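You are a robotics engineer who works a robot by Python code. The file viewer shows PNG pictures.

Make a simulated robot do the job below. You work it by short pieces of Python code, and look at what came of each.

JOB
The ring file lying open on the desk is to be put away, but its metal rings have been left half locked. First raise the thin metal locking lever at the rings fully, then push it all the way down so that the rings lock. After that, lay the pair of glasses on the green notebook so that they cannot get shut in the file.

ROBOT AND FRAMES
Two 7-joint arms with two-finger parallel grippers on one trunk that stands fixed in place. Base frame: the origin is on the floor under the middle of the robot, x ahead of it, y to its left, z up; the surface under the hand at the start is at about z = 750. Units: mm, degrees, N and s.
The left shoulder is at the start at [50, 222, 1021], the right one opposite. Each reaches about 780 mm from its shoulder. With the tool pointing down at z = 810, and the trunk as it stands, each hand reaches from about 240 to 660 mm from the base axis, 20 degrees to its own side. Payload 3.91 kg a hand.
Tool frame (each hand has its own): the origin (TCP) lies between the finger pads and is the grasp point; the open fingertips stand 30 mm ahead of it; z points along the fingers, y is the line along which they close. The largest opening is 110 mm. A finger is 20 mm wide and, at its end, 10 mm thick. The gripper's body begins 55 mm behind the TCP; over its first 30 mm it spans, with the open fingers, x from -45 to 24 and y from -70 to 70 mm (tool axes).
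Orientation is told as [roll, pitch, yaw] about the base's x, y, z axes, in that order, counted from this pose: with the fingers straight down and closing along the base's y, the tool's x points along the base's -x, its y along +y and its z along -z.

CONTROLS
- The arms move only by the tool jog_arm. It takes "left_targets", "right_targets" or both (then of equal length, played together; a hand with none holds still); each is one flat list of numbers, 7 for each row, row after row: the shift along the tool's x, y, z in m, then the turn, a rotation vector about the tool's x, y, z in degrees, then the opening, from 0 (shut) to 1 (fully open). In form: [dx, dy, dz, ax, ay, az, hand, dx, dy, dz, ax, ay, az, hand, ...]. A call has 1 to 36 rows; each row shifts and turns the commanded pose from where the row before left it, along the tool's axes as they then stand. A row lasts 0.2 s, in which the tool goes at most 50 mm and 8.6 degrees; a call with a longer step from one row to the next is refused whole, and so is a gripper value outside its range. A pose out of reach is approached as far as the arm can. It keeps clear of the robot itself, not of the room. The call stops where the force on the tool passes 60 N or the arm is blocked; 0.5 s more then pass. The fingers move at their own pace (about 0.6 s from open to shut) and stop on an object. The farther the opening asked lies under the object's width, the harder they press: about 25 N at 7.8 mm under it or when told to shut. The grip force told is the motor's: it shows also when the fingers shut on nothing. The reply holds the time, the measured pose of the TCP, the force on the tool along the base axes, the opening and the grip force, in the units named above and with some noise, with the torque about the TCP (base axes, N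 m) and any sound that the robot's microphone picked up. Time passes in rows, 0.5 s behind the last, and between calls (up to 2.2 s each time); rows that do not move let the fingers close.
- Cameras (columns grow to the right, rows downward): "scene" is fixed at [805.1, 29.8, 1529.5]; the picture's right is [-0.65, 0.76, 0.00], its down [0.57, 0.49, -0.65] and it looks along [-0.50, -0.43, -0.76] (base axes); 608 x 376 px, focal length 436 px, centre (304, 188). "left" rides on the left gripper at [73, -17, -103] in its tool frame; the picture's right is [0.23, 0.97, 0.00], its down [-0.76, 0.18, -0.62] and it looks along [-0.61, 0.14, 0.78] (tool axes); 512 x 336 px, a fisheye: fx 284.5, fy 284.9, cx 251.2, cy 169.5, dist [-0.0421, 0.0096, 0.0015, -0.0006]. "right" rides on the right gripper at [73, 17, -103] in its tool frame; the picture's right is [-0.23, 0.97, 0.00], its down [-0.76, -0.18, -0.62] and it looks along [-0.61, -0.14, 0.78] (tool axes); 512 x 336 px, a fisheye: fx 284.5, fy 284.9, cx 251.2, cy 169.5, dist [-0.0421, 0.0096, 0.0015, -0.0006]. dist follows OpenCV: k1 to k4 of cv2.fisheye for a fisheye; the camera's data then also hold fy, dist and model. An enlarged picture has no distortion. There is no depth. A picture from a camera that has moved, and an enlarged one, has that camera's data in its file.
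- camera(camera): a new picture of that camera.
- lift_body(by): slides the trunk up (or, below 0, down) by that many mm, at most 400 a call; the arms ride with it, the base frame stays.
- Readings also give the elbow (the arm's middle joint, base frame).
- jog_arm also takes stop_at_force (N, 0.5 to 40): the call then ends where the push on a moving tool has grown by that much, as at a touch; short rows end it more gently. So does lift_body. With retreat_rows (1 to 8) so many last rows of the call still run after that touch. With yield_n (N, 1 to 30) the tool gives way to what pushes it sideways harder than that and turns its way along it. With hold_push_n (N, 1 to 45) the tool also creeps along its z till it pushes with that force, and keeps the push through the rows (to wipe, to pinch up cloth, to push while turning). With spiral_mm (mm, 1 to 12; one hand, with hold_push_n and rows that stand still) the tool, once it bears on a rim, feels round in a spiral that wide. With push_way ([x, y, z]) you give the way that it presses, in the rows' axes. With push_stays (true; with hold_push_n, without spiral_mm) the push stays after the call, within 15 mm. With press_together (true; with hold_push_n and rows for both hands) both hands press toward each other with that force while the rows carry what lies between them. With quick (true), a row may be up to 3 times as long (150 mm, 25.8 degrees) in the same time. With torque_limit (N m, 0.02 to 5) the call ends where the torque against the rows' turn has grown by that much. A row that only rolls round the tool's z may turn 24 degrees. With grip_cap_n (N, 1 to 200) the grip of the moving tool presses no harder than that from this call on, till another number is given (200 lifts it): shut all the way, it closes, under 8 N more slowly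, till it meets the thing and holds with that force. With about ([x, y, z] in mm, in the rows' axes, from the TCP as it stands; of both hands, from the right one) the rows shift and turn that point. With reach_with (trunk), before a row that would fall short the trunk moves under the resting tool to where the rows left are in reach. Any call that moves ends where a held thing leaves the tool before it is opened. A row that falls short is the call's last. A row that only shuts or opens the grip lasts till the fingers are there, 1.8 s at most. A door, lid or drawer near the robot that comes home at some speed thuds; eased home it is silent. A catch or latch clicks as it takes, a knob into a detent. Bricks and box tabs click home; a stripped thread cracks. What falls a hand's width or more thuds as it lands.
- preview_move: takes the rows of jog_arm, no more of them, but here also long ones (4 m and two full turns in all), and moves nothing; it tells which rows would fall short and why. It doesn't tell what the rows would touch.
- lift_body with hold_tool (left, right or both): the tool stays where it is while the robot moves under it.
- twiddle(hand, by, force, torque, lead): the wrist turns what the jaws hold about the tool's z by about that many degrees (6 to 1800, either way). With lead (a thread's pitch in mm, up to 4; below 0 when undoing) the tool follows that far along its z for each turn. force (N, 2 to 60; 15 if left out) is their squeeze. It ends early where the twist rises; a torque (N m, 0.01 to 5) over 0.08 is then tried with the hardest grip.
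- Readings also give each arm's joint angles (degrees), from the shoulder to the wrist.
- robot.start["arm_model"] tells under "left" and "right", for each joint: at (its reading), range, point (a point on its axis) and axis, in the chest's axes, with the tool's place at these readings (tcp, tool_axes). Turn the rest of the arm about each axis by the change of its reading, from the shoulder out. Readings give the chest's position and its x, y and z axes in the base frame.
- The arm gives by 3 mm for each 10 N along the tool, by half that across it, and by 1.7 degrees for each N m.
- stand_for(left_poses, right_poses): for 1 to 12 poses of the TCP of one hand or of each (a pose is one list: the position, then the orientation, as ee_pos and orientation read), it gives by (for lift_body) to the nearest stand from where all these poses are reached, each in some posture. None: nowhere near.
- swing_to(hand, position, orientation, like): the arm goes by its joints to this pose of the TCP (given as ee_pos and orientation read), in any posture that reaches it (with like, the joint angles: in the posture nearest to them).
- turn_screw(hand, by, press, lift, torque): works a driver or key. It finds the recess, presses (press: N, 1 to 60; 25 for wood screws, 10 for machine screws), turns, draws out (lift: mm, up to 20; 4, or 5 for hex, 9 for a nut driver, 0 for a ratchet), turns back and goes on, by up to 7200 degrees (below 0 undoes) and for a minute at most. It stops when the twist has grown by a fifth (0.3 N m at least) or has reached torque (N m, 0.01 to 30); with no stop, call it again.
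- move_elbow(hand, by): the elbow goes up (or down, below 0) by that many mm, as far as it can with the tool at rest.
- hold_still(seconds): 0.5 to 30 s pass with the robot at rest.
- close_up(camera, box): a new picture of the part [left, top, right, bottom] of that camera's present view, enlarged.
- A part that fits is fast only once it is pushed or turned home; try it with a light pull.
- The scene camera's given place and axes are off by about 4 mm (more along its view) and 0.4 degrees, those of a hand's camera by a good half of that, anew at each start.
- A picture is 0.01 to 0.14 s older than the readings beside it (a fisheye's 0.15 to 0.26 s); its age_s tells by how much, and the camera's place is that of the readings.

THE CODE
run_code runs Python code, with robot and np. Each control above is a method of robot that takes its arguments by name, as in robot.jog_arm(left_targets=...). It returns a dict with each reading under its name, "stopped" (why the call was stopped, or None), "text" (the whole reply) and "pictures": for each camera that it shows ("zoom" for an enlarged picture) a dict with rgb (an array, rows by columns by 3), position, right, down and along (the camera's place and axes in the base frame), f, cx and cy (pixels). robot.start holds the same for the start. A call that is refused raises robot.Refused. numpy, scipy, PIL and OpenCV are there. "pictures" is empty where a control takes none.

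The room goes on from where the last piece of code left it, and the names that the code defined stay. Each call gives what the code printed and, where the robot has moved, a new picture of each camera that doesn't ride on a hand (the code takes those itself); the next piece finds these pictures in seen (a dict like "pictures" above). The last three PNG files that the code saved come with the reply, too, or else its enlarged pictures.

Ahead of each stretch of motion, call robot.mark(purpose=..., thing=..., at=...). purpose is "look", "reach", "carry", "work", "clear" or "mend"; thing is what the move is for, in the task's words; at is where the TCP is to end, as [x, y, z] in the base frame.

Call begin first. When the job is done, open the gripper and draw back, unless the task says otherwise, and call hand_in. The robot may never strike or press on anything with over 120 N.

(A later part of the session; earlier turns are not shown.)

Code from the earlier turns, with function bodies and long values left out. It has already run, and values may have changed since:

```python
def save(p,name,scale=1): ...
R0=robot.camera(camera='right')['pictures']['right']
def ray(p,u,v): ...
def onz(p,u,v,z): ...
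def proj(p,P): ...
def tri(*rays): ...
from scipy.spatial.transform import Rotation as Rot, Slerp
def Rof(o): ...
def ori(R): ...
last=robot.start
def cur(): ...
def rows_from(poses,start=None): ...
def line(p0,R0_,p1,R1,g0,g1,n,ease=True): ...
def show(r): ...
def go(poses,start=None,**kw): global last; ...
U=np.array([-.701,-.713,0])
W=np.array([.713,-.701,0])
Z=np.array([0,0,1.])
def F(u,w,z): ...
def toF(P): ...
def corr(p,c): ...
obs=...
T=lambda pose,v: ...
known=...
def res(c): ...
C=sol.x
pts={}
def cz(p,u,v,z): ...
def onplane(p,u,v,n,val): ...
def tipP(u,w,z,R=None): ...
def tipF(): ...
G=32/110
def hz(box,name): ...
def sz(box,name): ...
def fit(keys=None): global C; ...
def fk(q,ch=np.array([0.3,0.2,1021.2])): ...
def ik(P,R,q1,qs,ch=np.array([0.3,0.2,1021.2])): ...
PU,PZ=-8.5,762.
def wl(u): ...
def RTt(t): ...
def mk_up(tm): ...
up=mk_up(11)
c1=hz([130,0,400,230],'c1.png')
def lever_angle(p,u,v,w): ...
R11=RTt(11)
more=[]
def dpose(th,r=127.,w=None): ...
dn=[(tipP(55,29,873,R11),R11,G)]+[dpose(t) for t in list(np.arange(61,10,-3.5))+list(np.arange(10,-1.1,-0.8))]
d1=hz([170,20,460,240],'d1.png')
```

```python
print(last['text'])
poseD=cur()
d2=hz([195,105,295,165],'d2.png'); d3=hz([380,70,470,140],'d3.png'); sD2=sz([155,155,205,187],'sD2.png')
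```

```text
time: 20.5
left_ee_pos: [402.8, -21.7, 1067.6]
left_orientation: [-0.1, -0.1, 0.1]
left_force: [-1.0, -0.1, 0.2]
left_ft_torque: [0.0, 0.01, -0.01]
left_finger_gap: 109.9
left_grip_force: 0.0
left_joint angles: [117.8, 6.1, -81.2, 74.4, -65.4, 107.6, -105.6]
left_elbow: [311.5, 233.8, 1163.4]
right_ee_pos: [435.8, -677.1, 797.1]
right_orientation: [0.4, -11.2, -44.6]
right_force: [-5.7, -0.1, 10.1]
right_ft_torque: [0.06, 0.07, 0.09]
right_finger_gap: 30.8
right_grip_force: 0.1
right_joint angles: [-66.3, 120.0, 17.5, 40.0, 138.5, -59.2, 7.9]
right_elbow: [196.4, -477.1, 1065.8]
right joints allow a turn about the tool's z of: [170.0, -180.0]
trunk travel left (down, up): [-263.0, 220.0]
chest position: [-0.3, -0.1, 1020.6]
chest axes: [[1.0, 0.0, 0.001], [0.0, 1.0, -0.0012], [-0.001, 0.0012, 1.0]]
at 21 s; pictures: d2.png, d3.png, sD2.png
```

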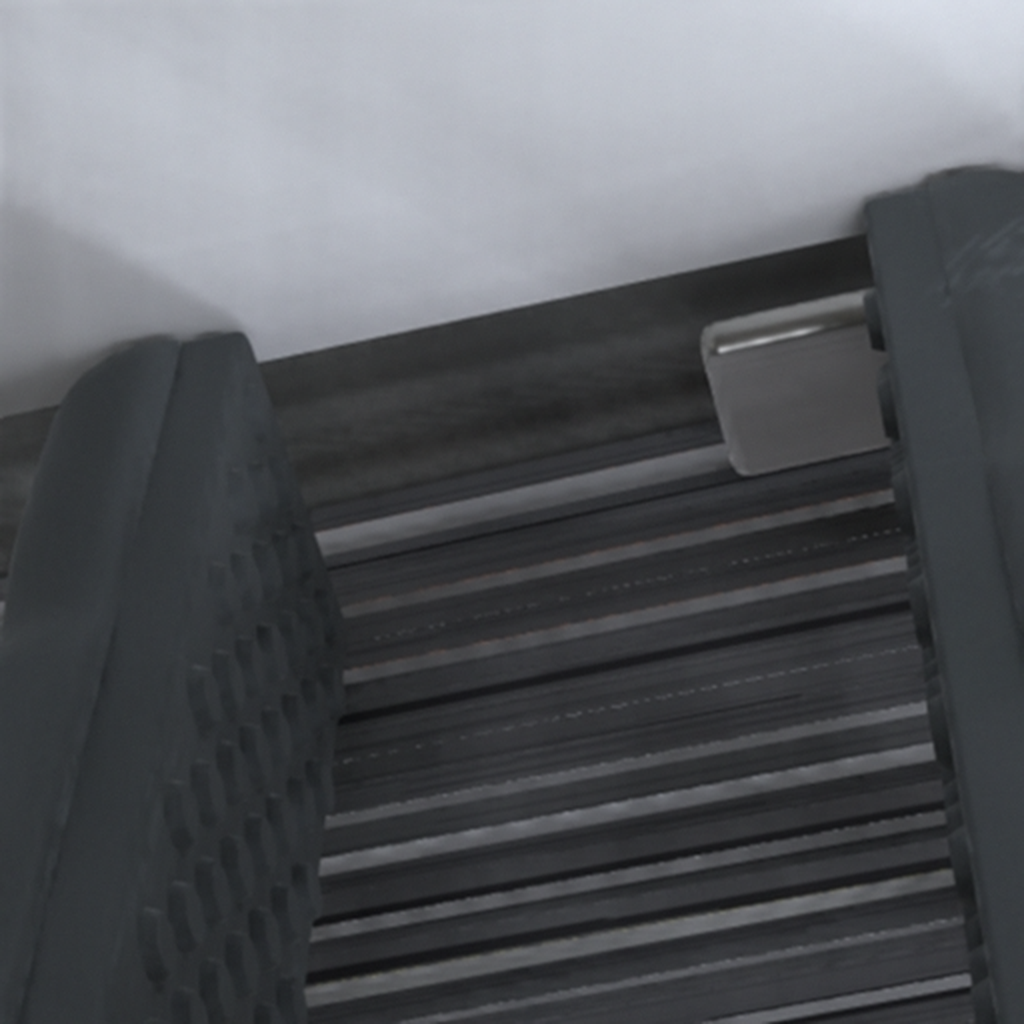

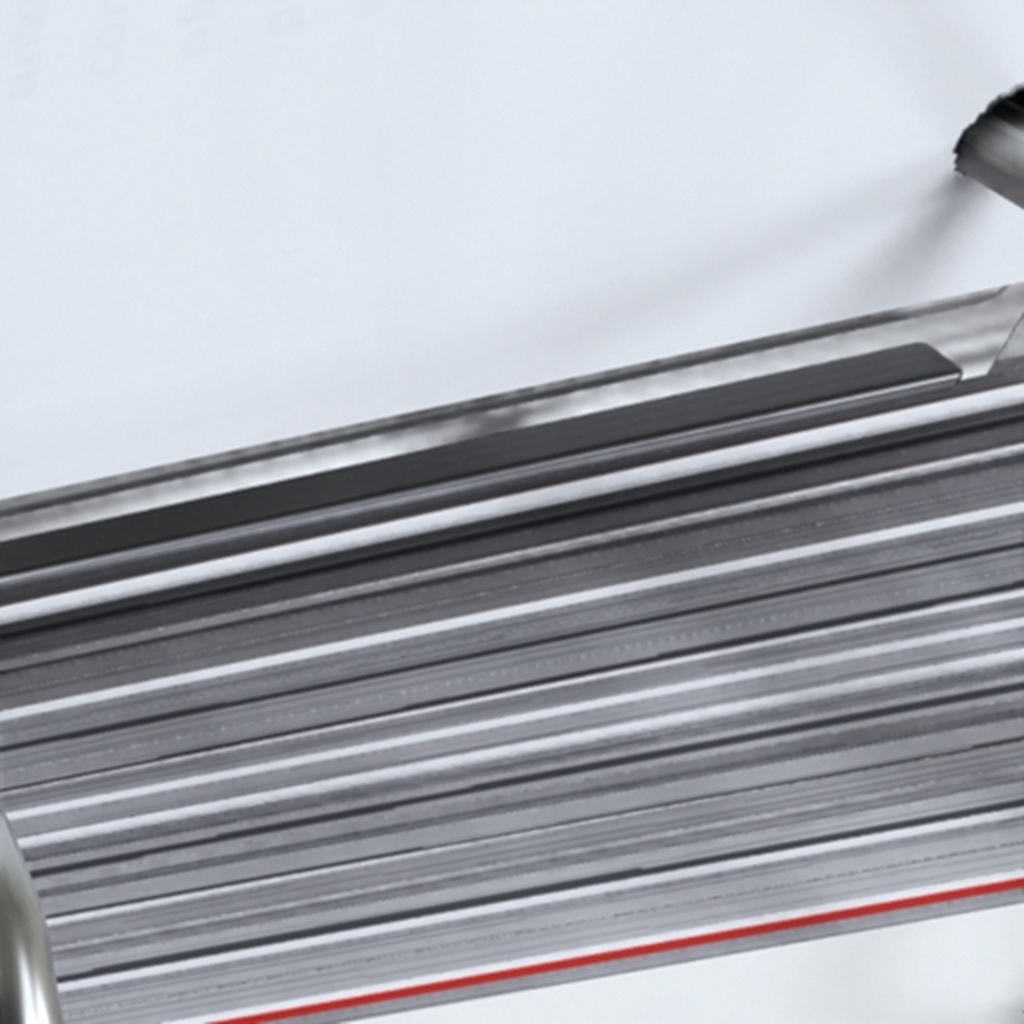

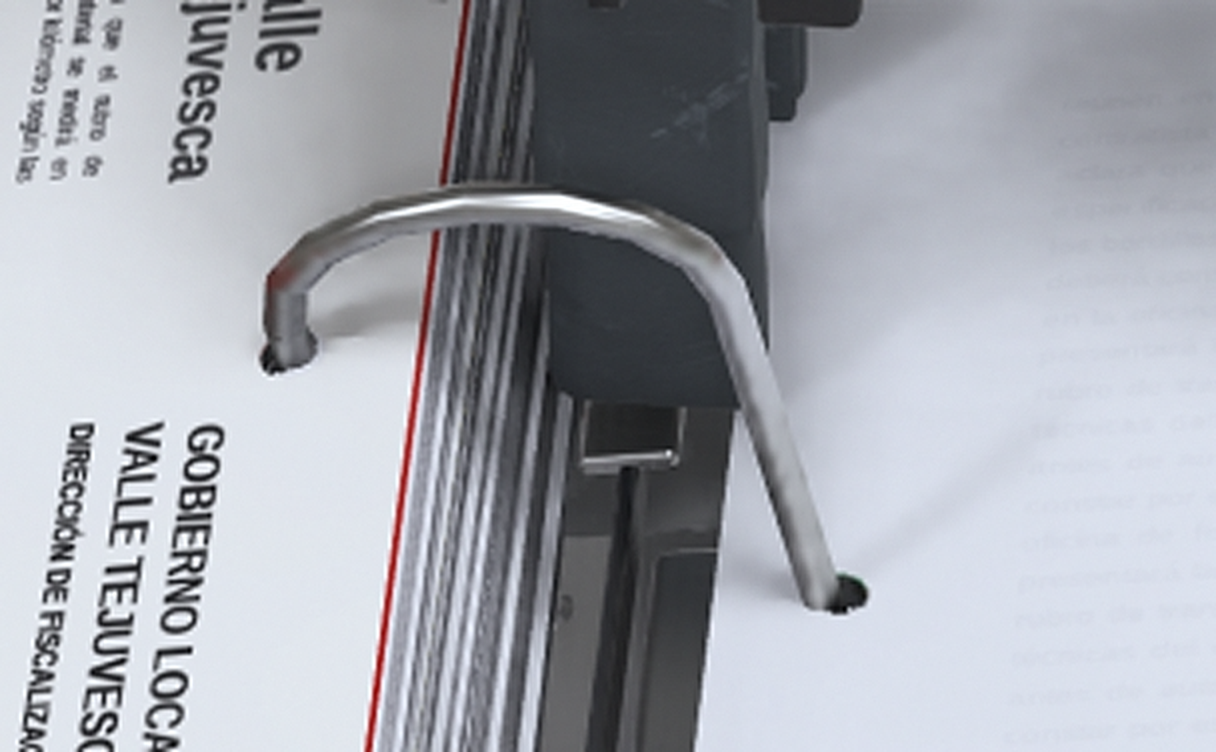

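```python
obs['hole far']+= [(c1,265,290),(d1,498,413)]
obs['hole near']+= [(c1,581,203)]
obs['logo']+=[(c1,835,450)]; obs['bar1']+=[(c1,798,489)]; obs['bar2']+=[(c1,867,473)]; obs['v1']+=[(c1,114,581)]
obs['post near']+=[(c1,630,463)]
obs['pivot']+=[(d3,944,362)]
obs['dbase-']=[(sD2,674,455),(d1,376,519)]
fit(['hole far','hole near','pivot','pad tip-','pad tip+','pad base-','pad base+','v1','post near','tab','bend2','dbase-'])
pv=toF(pts['pivot'])
for w in (24.5,25.5,26.5): print(w,onplane(d2,714,352,W,w),onplane(d2,742,470,W,w+8.8),onplane(d1,376,519,W,w-0.3))
rb=np.linalg.norm((pts['pad base-']+pts['pad base+'])/2-pts['pivot']);print(rb)
print(onplane(sD2,585,459,U,pv[0]+rb),onplane(sD2,674,455,U,pv[0]+rb))
print('paper edge',[cz(d2,u,v,z) for u,v in[(262,361),(862,236)] for z in (765,766)])
print('bar top',onplane(d3,958,372,W,pv[1]-1),onplane(d3,0,577,W,pv[1]),onplane(d1,386,527,W,pv[1]+0.6))
```

```text
[-2.54, -4.8, -2.16, -0.2, 0.26, 0.51, -1.29, -0.3, -0.78, 0.57, 0.85, -0.56] 51.916110755295094
hole far [ 461.  -630.4  765.5] [ 82.8   5.  765.5] [0.7, 1.0, 0.5, 1.2, 0.7]
hole near [ 516.8 -573.4  764.7] [  3.1   4.8 764.7] [0.4, 1.3, 0.3, 0.4, 1.9]
pivot [ 539.9 -580.5  760.4] [ -8.1  26.3 760.4] [0.3, 0.7, 0.7, 0.3, 0.3]
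post near [ 548.1 -602.2  808.3] [  1.7  47.4 808.3] [0.4, 0.8, 0.9, 0.7]
pad tip+ [ 472.8 -659.5  846.2] [ 95.3  33.8 846.2] [0.0, 0.2, 0.2]
pad tip- [ 466.2 -653.6  846.3] [ 95.8  25.  846.3] [0.3, 0.5, 0.3]
pad base+ [ 484.1 -647.   832.5] [ 78.5  33.2 832.5] [0.1, 0.1, 0.2]
pad base- [ 477.7 -641.2  832.5] [ 78.9  24.5 832.5] [0.2, 0.4, 0.2]
v1 [ 453.3 -704.6  805.4] [141.1  51.6 805.4] [0.2, 0.4, 0.4, 0.7]
tab [ 238.9 -563.9  761.8] [ 191.1 -199.9  761.8] [0.0, 0.0]
bend2 [ 316.9 -422.9  763.5] [  35.9 -243.2  763.5] [0.2, 0.2]
dbase- [ 459.  -659.4  763.8] [104.9  23.9 763.8] [0.0, 0.0]
24.5 [126.3  24.5 764.7] [126.2  33.3 764.3] [104.9  24.2 763.4]
25.5 [126.3  25.5 763.4] [126.3  34.3 763.1] [104.7  25.2 762.1]
26.5 [126.4  26.5 762.2] [126.4  35.3 762. ] [104.6  26.2 760.9]
112.8321544936883
[104.8  32.8 764.1] [104.8  23.9 764. ]
paper edge [array([149.5,  19.1, 765. ]), array([149.2,  18.3, 766. ]), array([117.6,  18.8, 765. ]), array([117.6,  18. , 766. ])]
bar top [ -7.1  25.3 762.8] [ 62.   26.3 763.7] [103.   26.9 763.2]
at 21 s; pictures: none, as the robot has not moved
```

```python
p,R=cur()
robot.mark(purpose='work',thing='locking lever',at=(p-Z*1).tolist())
go([(p-Z*1.0*i+W*0.15*i,R,G) for i in range(1,7)],stop_at_force=8); print(tipF())
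e2=hz([195,105,295,165],'e2.png'); sE2=sz([155,155,205,187],'sE2.png')
```

```text
{'stopped': "stopped in row 6 (right hand): the force on the tool changed by as much as was asked; the commanded pose now lies on the row's line, as far along as the tool got", 'time': 22.3, 'right_ee_pos': [437.0, -678.2, 797.3], 'right_orientation': [0.7, -11.5, -44.5], 'right_force': [0.8, -0.4, 4.2], 'right_ft_torque': [-0.07, 0.01, 0.0], 'right_finger_gap': 33.0, 'right_grip_force': 0.1, 'right_joint angles': [-64.1, 123.4, 5.4, 40.6, 151.1, -56.3, 4.1], 'right_elbow': [207.8, -470.7, 1075.2], "right joints allow a turn about the tool's z of": [170.0, -180.0], 'chest position': [-0.7, 1.6, 1021.8]}
  > stopped in row 6 (right hand): the force on the tool changed by as much as was asked; the commanded pose now lies on the row's line, as far along as the tool got
[133.4  27.4 767.9]
at 22 s; pictures: scene, e2.png, sE2.png
```

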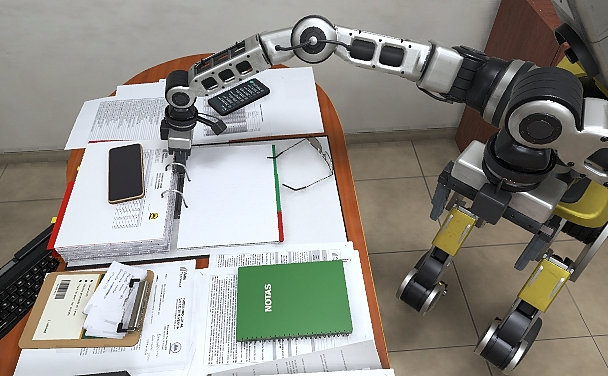

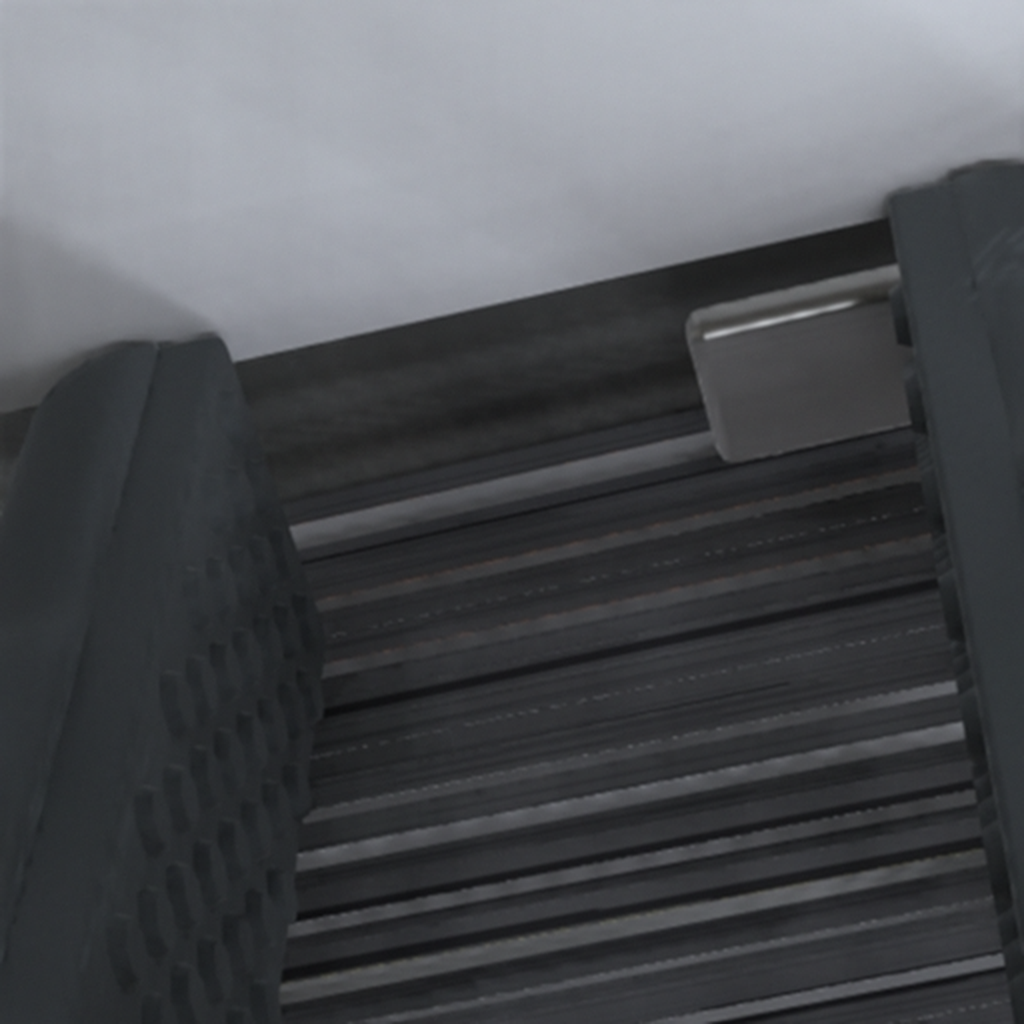

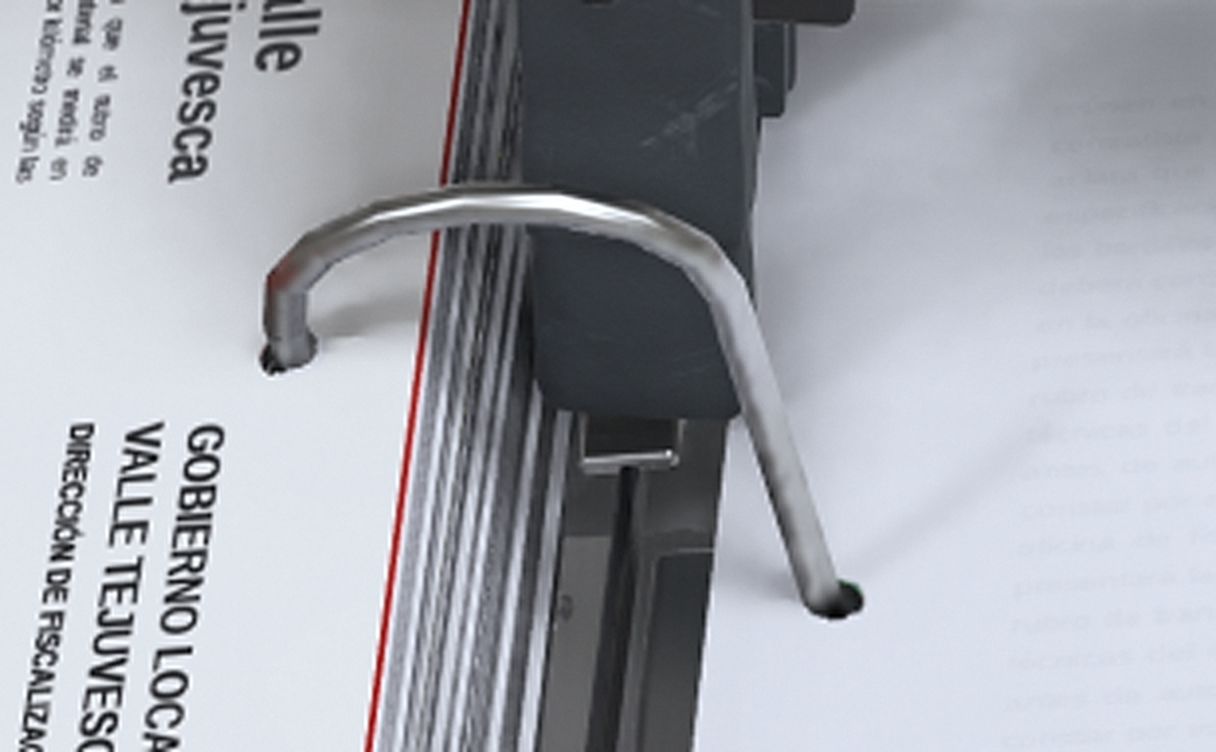

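```python
g1=sz([250,132,351,195],'g1.png'); n1=sz([220,252,370,348],'n1.png')
l2=robot.close_up(camera='left',box=[40,0,185,140])['pictures']['zoom']; save(l2,'l2.png',2)
```

```text
at 22 s; pictures: g1.png, n1.png, l2.png
```

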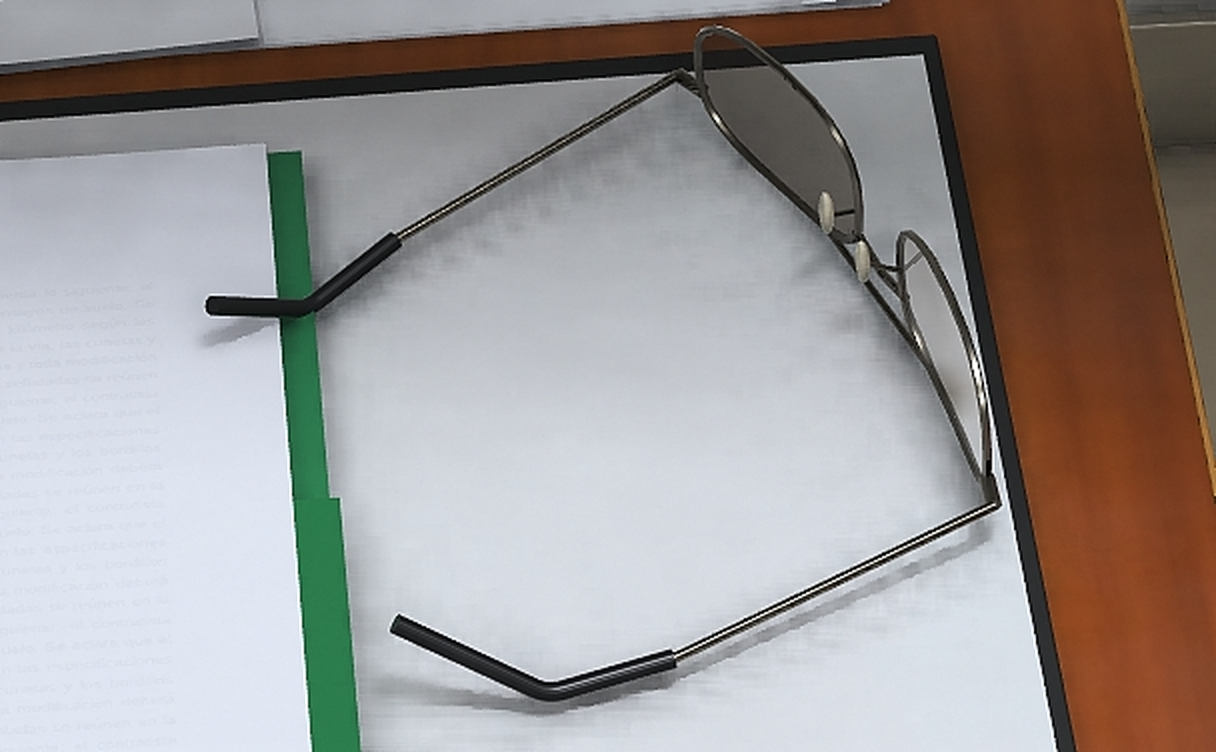

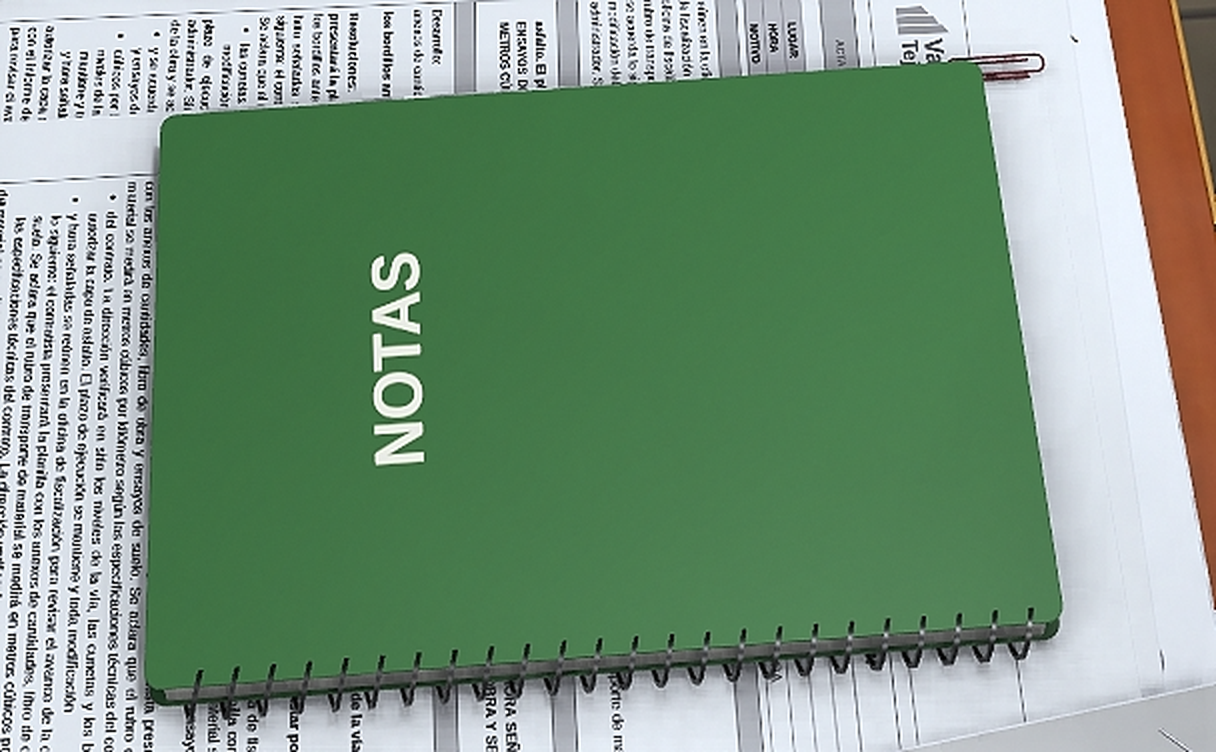

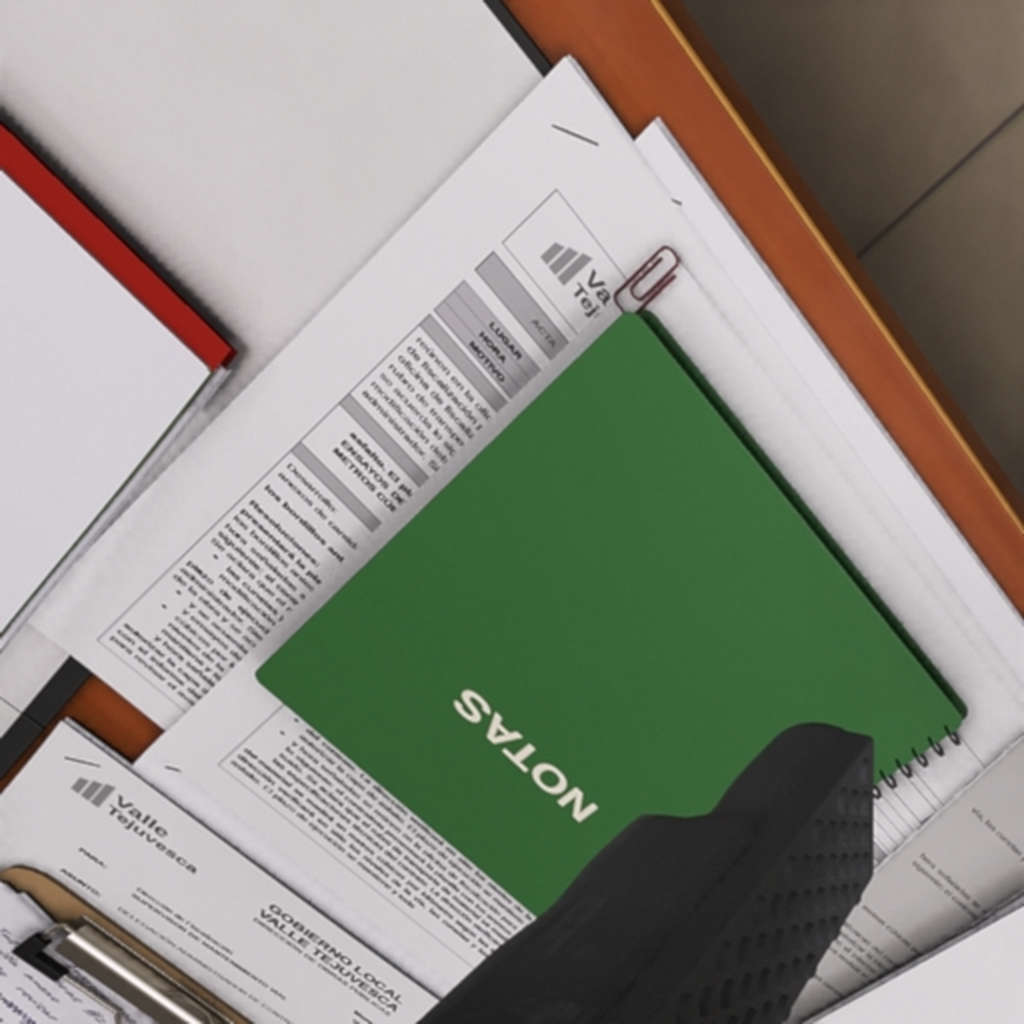

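```python
C1=np.array([-0.79,-3.71,0.35,-0.54,-0.32,-0.08,0.91,0.18,-1.79,0.27,0.02,-0.04])
for c in (C1,C):
    print('--')
    for k,(a,b,d,e) in {'c1':(161,116,254,676),'c2':(983,61,634,305),'c3':(1064,618,962,722),'N':(375,465,584,823),'N2':(424,463,598,807),'clip':(1044,64,669,248)}.items():
        print(k,tri(ray(corr(n1,c),a/2,b/2),ray(l2,d/2,e/2)))
    print('c1 right',tri(ray(corr(n1,c),161/2,116/2),ray(corr(R0,c),603/2,398/2)))
    for z in (765,770):
        cs=np.array([onz(corr(n1,c),u/2,v/2,z) for u,v in[(161,116),(983,61),(1064,618),(145,689)]])
        print(z,cs.mean(0),[round(np.linalg.norm(cs[i]-cs[i-1]),1) for i in range(4)],np.degrees(np.arctan2(*(cs[0]-cs[1])[1::-1])))
    for k in ('hinge1','hinge2','np1','np2','bend1','bend2'):
        print(k,tri(*[ray(corr(p,c),u/2,v/2) for p,u,v in obs[k]])[0])
    print('now',[onz(corr(g1,c),u/2,v/2,z) for u,v,z in[(680,74,765),(997,504,765),(826,212,777),(863,261,777)]])
```

```text
--
c1 (array([ 549. , -380. ,  759.5]), [0.8, 0.8])
c2 (array([ 398.1, -228.8,  757.8]), [1.1, 1.1])
c3 (array([ 506.2, -123.5,  759.1]), [1.2, 1.2])
N (array([ 582.8, -270.5,  760.1]), [0.2, 0.2])
N2 (array([ 574.4, -263.1,  759.6]), [1.2, 1.2])
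clip (array([ 382.3, -220.5,  746.9]), [2.0, 2.0])
c1 right (array([ 550.1, -374.3,  763.6]), [2.6, 2.6])
765 [ 529.8 -248.3  765. ] [np.float64(149.8), np.float64(212.0), np.float64(148.9), np.float64(210.9)] -45.38147945316353
770 [ 531.6 -246.5  770. ] [np.float64(148.8), np.float64(210.6), np.float64(147.9), np.float64(209.5)] -45.381479453163536
hinge1 [ 176.3 -517.2  764.7]
hinge2 [ 228.2 -385.9  764.8]
np1 [ 196.5 -458.   776.7]
np2 [ 202.4 -443.   776.4]
bend1 [ 276.5 -534.6  761.8]
bend2 [ 320.7 -422.2  761.9]
now [array([ 174. , -516.1,  765. ]), array([ 229.3, -386.1,  765. ]), array([ 196.4, -457.3,  777. ]), array([ 202.6, -442.4,  777. ])]
--
c1 (array([ 546.1, -375.3,  764.9]), [0.9, 0.9])
c2 (array([ 396.4, -225.6,  767.2]), [0.1, 0.1])
c3 (array([ 502.1, -121.4,  768.7]), [1.3, 1.3])
N (array([ 578.7, -266.4,  766.7]), [0.6, 0.6])
N2 (array([ 570.3, -259.1,  766.4]), [1.5, 1.5])
clip (array([ 380.9, -217.2,  757.1]), [1.0, 1.0])
c1 right (array([ 544.4, -373.7,  760.6]), [2.8, 2.8])
765 [ 523.5 -247.2  765. ] [np.float64(149.5), np.float64(211.7), np.float64(149.1), np.float64(210.5)] -44.394461256229405
770 [ 525.3 -245.5  770. ] [np.float64(148.5), np.float64(210.3), np.float64(148.1), np.float64(209.1)] -44.394461256229434
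hinge1 [ 175.1 -518.1  768.6]
hinge2 [ 225.  -387.5  768.2]
np1 [ 194.8 -459.1  780.7]
np2 [ 200.3 -444.2  780.4]
bend1 [ 274.5 -534.8  763.8]
bend2 [ 316.9 -422.9  763.5]
now [array([ 169.5, -519.8,  765. ]), array([ 223.3, -389.2,  765. ]), array([ 191.3, -460.9,  777. ]), array([ 197.4, -445.9,  777. ])]
at 22 s; pictures: none, as the robot has not moved
```

```python
from math import comb
def bez(P,Ra,Rb,g0,g1,n,r0=0.0,r1=1.0):
    P=np.array(P,float);m=len(P)-1;ts=np.linspace(0,1,400)
    B=np.array([sum(comb(m,k)*t**k*(1-t)**(m-k)*P[k] for k in range(m+1)) for t in ts])
    s=np.r_[0,np.cumsum(np.linalg.norm(np.diff(B,axis=0),axis=1))];sl=Slerp([0,1],Rot.from_matrix([Ra,Rb]));o=[]
    for i in range(1,n+1):
        t=i/n;e=0.3*t+0.7*(3*t*t-2*t**3);k=float(np.clip((t-r0)/(r1-r0),0,1))
        o.append((np.array([np.interp(e*s[-1],s,B[:,j]) for j in range(3)]),sl(k).as_matrix(),g0+(g1-g0)*k))
    return o
p,R=cur()
for yaw in (-113,67):
    RG=Rof([0,0,yaw]);pg=np.array([193.5,-449,852])
    ps=bez([p,p+Z*100-W*18,pg+[40,-40,45],pg],R,RG,G,0.42,13 if yaw<0 else 18,r0=0.15)
    RP=Rof([0,0,yaw-22])
    ex=[(pg-Z*60,RG,.4),(pg+Z*20,RG,0),(np.array([475,-195,860]),RP,0),(np.array([475,-195,800]),RP,0),(np.array([475,-195,920]),RP,0)]
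    print(yaw,robot.preview_move(right_targets=rows_from(ps+ex))['text'])
```

```text
-113 right hand would fall short: row 17 (row 17: joint 3, 7 at its end (1 is at the shoulder); short by 41.0 mm and 1.0 degrees; another posture of the arm reaches the last pose; with reach_with the robot looks for a place from which the rows are in reach)
67 every row is in reach
at 22 s; pictures: scene
```

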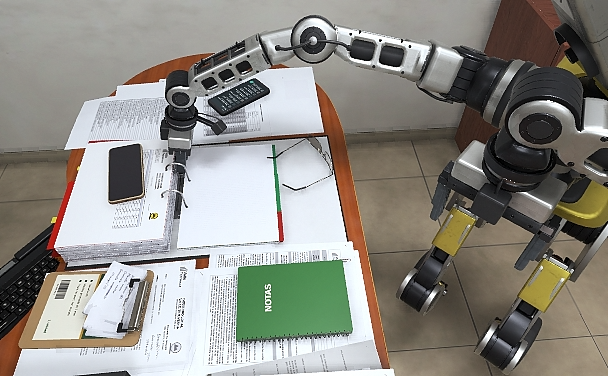

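```python
RG=Rof([0,0,67]);pg=np.array([193.5,-449,852])
p,R=cur()
ps=bez([p,p+Z*100-W*18,pg+[40,-40,45],pg],R,RG,G,0.42,16,r0=0.15)
robot.mark(purpose='reach',thing='pair of glasses',at=pg.tolist())
go(ps)
h1=hz([130,0,400,230],'h1.png'); sH=sz([250,110,380,191],'sH.png'); sL=sz([125,155,226,218],'sL.png')
```

```text
{'stopped': None, 'time': 25.9, 'right_ee_pos': [193.7, -447.7, 851.0], 'right_orientation': [0.7, 0.0, 67.2], 'right_force': [-0.4, -0.4, -0.3], 'right_ft_torque': [0.03, 0.0, -0.02], 'right_finger_gap': 45.3, 'right_grip_force': 0.0, 'right_joint angles': [31.5, 135.7, -56.3, 133.2, 112.0, -56.2, -64.4], 'right_elbow': [-47.1, -443.5, 1197.3], "right joints allow a turn about the tool's z of": [250.0, -110.0], 'chest position': [-0.5, 1.3, 1022.2]}
at 26 s; pictures: scene, h1.png, sH.png, sL.png
```

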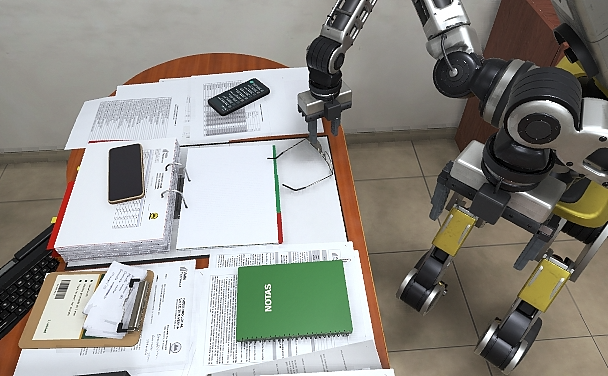

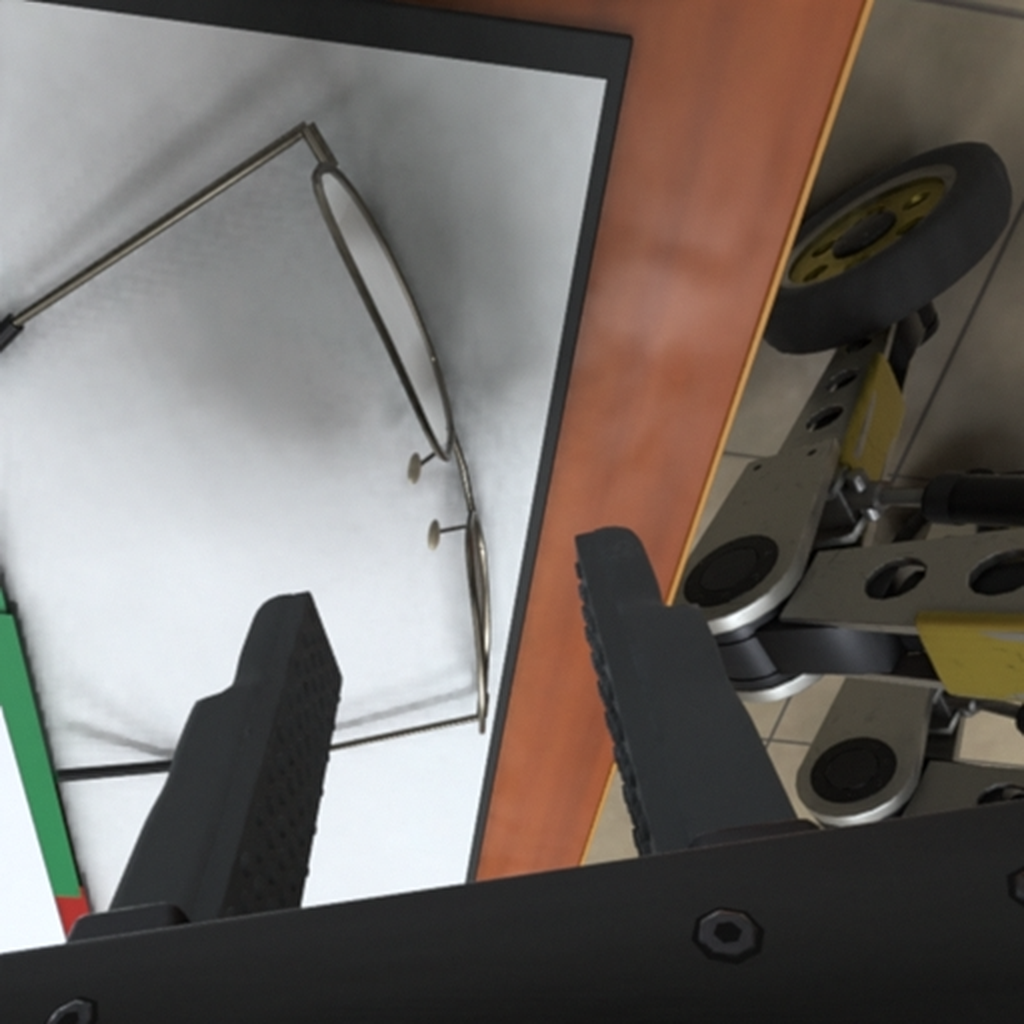

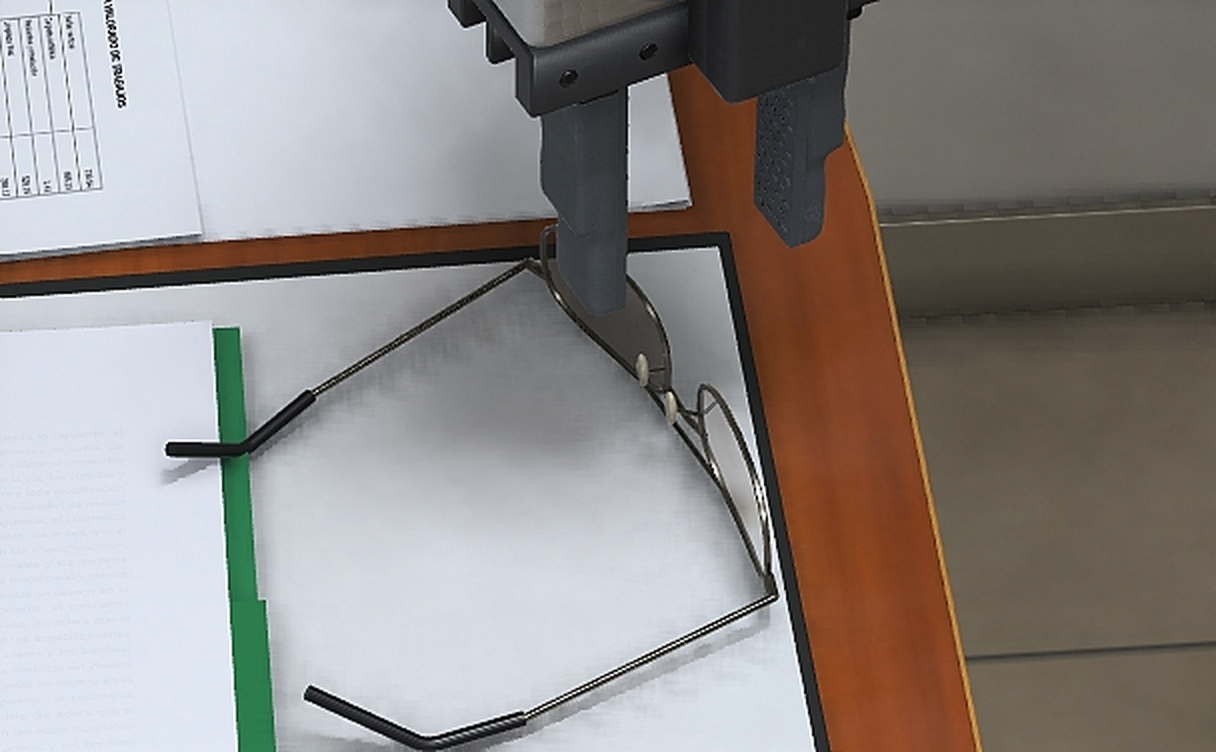

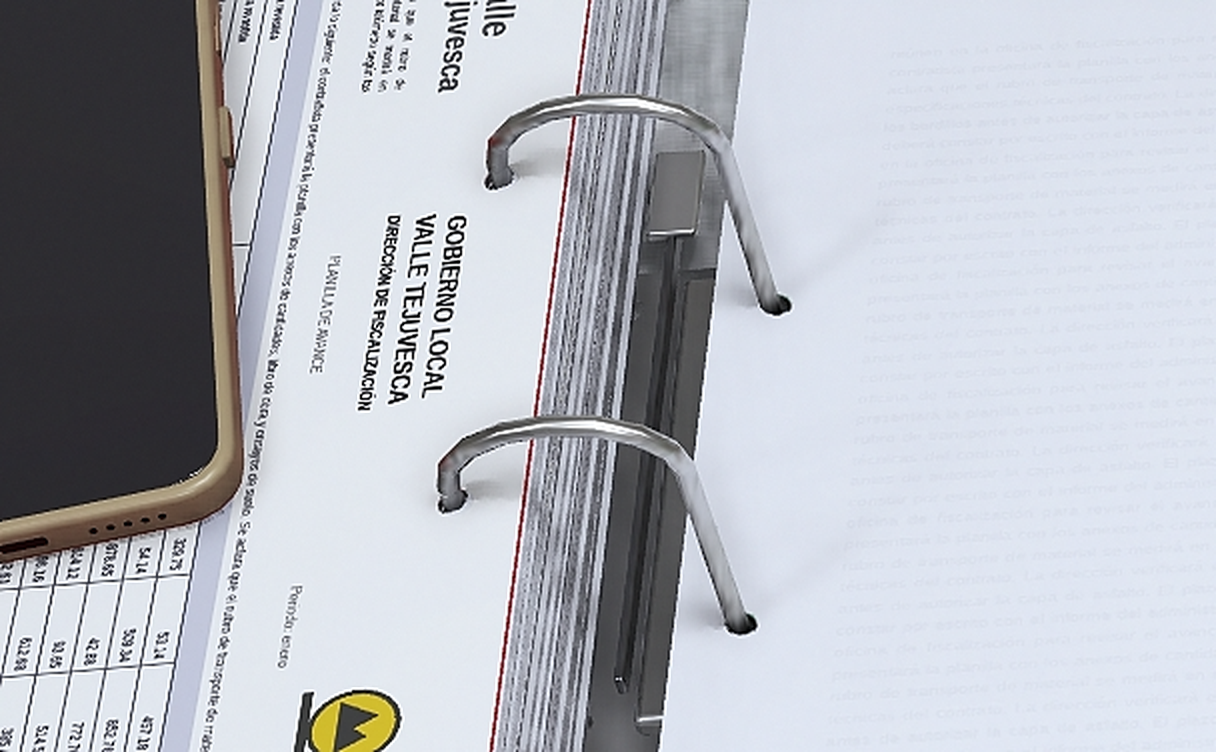

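```python
poseH=cur()
print('lever',cz(sL,693,233,764),cz(sD2,674,455,764))
obs.update({'H1':[(g1,680,74),(h1,308,127)],'H2':[(g1,997,504),(h1,482,718)],'N1':[(g1,826,212),(h1,414,468)],'N2':[(g1,863,261),(h1,434,535)],
'A1':[(g1,857,212),(h1,437,453)],'A2':[(g1,899,269),(h1,469,527)],'S1':[(g1,397,239),(h1,14,324)],'cover':[(g1,923,55),(h1,606,80)]})
known.append((sH,790,247,T(poseH,[-10,22.6,29.5]),1.0))
fit(['H1','H2','N1','N2','A1','A2','S1','cover','tab','bend1','bend2','hole far'])
for k in ['H1','H2','N1','N2','A1','A2','S1','cover']: print(k,poseH[1].T@(pts[k]-poseH[0]))
for z in (760,765,770):
    cs=np.array([onz(corr(n1,C),u/2,v/2,z) for u,v in[(161,116),(983,61),(1064,618),(145,689)]])
    print(z,cs.mean(0),[float(round(np.linalg.norm(cs[i]-cs[i-1]),1)) for i in range(4)],np.degrees(np.arctan2(*(cs[0]-cs[1])[1::-1])))
```

```text
lever [104.3  24.3 764. ] [104.8  23.9 764. ]
[-8.0, -4.35, -3.0, -0.33, -0.22, 0.49, -1.49, -1.05, 1.26, 0.47, 0.75, -0.38] 77.52122236750802
hole far [ 461.4 -631.5  763.2] [ 83.4   6.  763.2] [0.9, 1.0, 0.6, 1.4, 0.7]
tab [ 239.4 -565.3  757.2] [ 191.8 -198.7  757.2] [0.1, 0.1]
bend1 [ 275.1 -535.9  759.8] [ 145.7 -193.7  759.8] [0.1, 0.1]
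bend2 [ 318.  -423.6  760.2] [  35.6 -241.9  760.2] [0.2, 0.2]
H1 [ 174.4 -517.7  765. ] [ 203.4 -278.3  765. ] [0.5, 0.5]
H2 [ 225.2 -388.3  762.7] [  75.6 -332.8  762.7] [0.9, 0.9]
N1 [ 194.4 -459.6  775.3] [ 148.  -304.8  775.3] [0.2, 0.2]
N2 [ 200.1 -444.8  775.1] [ 133.4 -311.1  775.1] [0.3, 0.3]
A1 [ 188.4 -457.6  772.1] [ 150.8 -310.5  772.1] [0.9, 0.9]
A2 [ 193.6 -440.3  770.9] [ 134.7 -318.9  770.9] [0.5, 0.5]
S1 [ 248.  -530.1  761.7] [ 160.6 -217.2  761.7] [1.1, 1.1]
cover [ 124.8 -490.8  751.8] [ 219.  -332.5  751.8] [0.8, 0.8]
H1 [ 72.  -10.4  85.9]
H2 [-66.9  -7.1  88.3]
N1 [10.7 -6.2 75.6]
N2 [-5.2 -5.7 75.8]
A1 [11.2  0.1 78.9]
A2 [-6.8  2.  80.2]
S1 [ 54.9 -83.1  88.3]
cover [66.4 45.6 99.7]
760 [ 523.5 -249.3  760. ] [149.8, 212.3, 149.1, 211.2] -44.685048372259125
765 [ 525.3 -247.5  765. ] [148.8, 210.9, 148.1, 209.9] -44.685048372259125
770 [ 527.1 -245.7  770. ] [147.9, 209.5, 147.2, 208.5] -44.6850483722591
at 26 s; pictures: none, as the robot has not moved
```

```python
p,R=cur()
pg2=p+R@np.array([2.6,-2.5,61]); pg2[2]=790.5; RG=Rof([0,0,68.3])
robot.mark(purpose='reach',thing='pair of glasses',at=pg2.tolist())
ps=line(p,R,pg2,RG,0.42,0.3,6)
go(ps)
p,R=cur()
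go([(p,R,0.0)],grip_cap_n=6)
i1=hz([130,0,400,230],'i1.png'); sI=sz([250,120,380,201],'sI.png')
```

```text
{'stopped': None, 'time': 27.6, 'right_ee_pos': [194.6, -450.7, 791.5], 'right_orientation': [-0.1, -0.1, 68.2], 'right_force': [0.4, 0.8, -2.0], 'right_ft_torque': [0.01, 0.0, -0.03], 'right_finger_gap': 33.2, 'right_grip_force': 0.0, 'right_joint angles': [26.4, 128.0, -63.2, 132.2, 99.6, -46.3, -58.6], 'right_elbow': [-19.4, -469.1, 1176.7], "right joints allow a turn about the tool's z of": [260.0, -110.0], 'chest position': [-0.6, 1.3, 1022.2]}
{'stopped': None, 'time': 29.5, 'right_ee_pos': [194.7, -450.9, 791.4], 'right_orientation': [-0.1, -0.1, 68.2], 'right_force': [0.1, -0.2, -0.5], 'right_mean force': [-0.04, -0.02, 0.1], 'right_ft_torque': [0.01, -0.01, 0.02], 'right_finger_gap': 3.5, 'right_grip_force': 8.6, 'right_joint angles': [26.4, 128.0, -63.2, 132.2, 99.5, -46.3, -58.5], 'right_elbow': [-19.4, -469.1, 1176.7], "right joints allow a turn about the tool's z of": [260.0, -110.0], 'chest position': [-0.5, 1.2, 1022.2]}
at 30 s; pictures: scene, i1.png, sI.png
```

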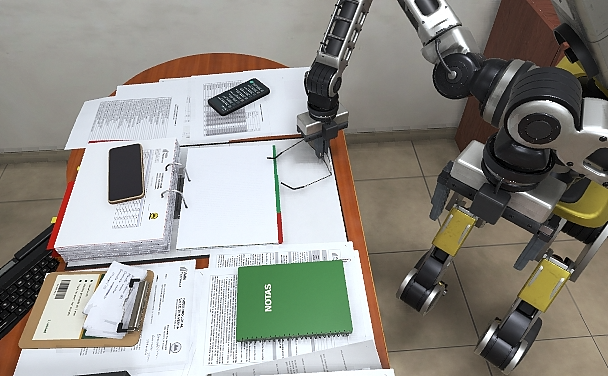

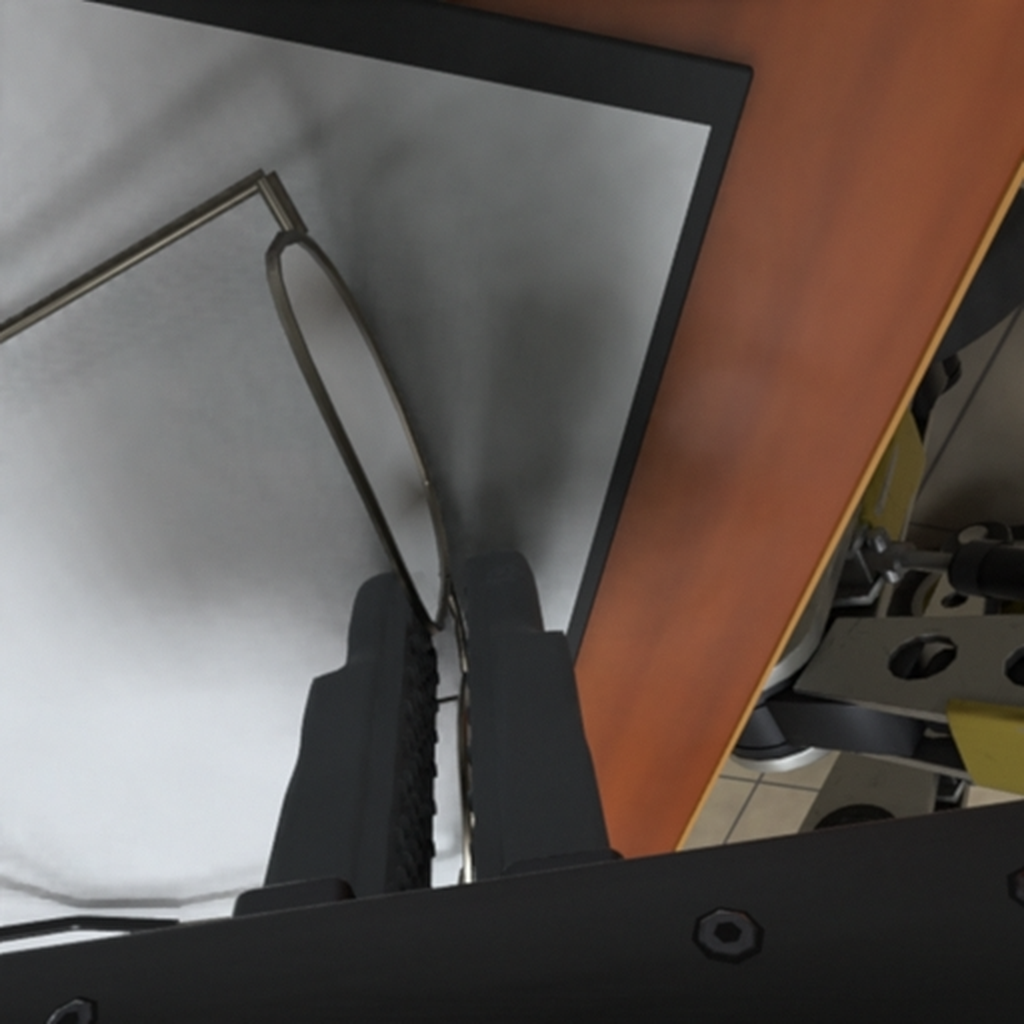

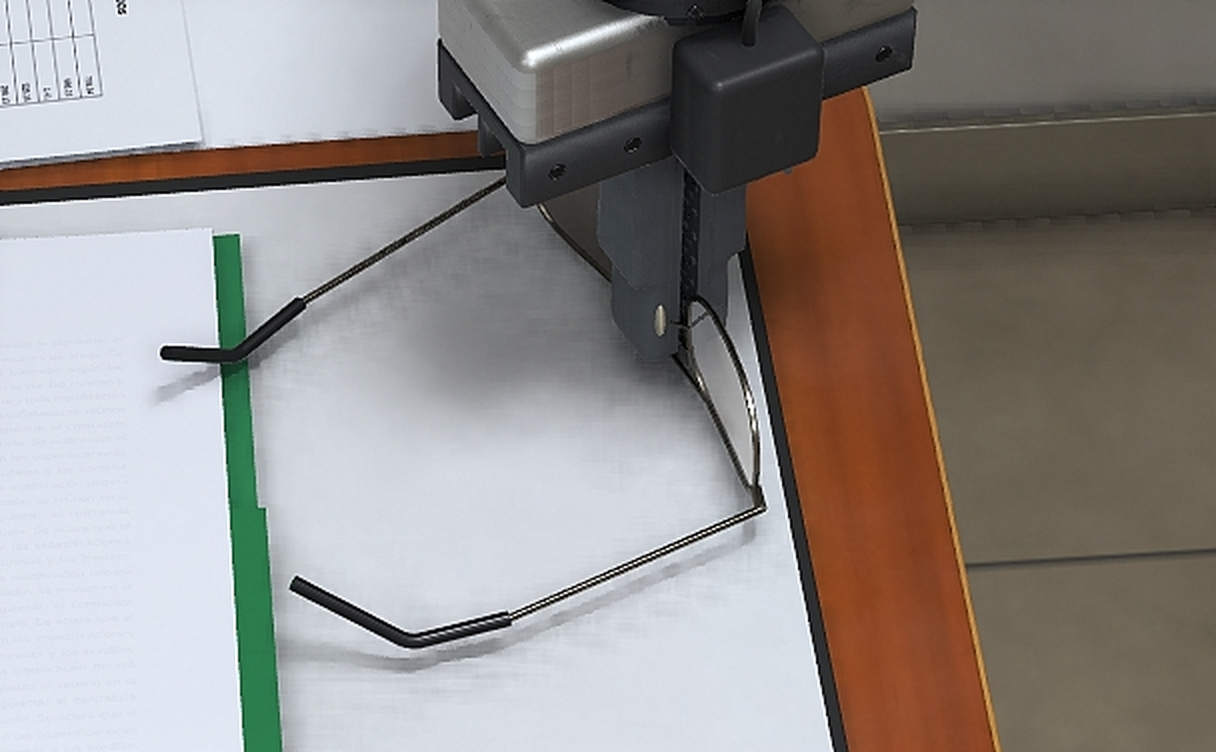

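```python
poseI=cur();p,R=poseI
RP=Rof([4,0,39.5]);ph=np.array([478.,-202,835])
ps=bez([p,p+Z*100,ph+[-40,-35,55],ph],R,RP,0,0,14,r0=0.12)
print(robot.preview_move(right_targets=rows_from(ps+[(ph-Z*35,RP,0)]))['text'])
robot.mark(purpose='carry',thing='pair of glasses',at=[478,-202,804])
go(ps)
poseJ=cur()
J0=robot.camera(camera='right')['pictures']['right'];J0['Rtool']=poseJ[1];save(J0,'J0.png',2)
j1=hz([20,0,300,240],'j1.png'); sJ=sz([220,240,385,348],'sJ.png')
```

```text
every row is in reach
{'stopped': None, 'time': 32.7, 'right_ee_pos': [478.4, -201.1, 834.5], 'right_orientation': [3.8, 0.2, 39.3], 'right_force': [0.4, 0.1, 0.0], 'right_ft_torque': [-0.02, 0.01, 0.01], 'right_finger_gap': 3.5, 'right_grip_force': 7.9, 'right_joint angles': [-58.4, 147.4, 43.0, 91.8, 122.7, -63.8, 0.0], 'right_elbow': [274.6, -372.0, 1143.5], "right joints allow a turn about the tool's z of": [170.0, -170.0], 'chest position': [-0.5, 1.2, 1021.5]}
at 33 s; pictures: scene, J0.png, j1.png, sJ.png
```

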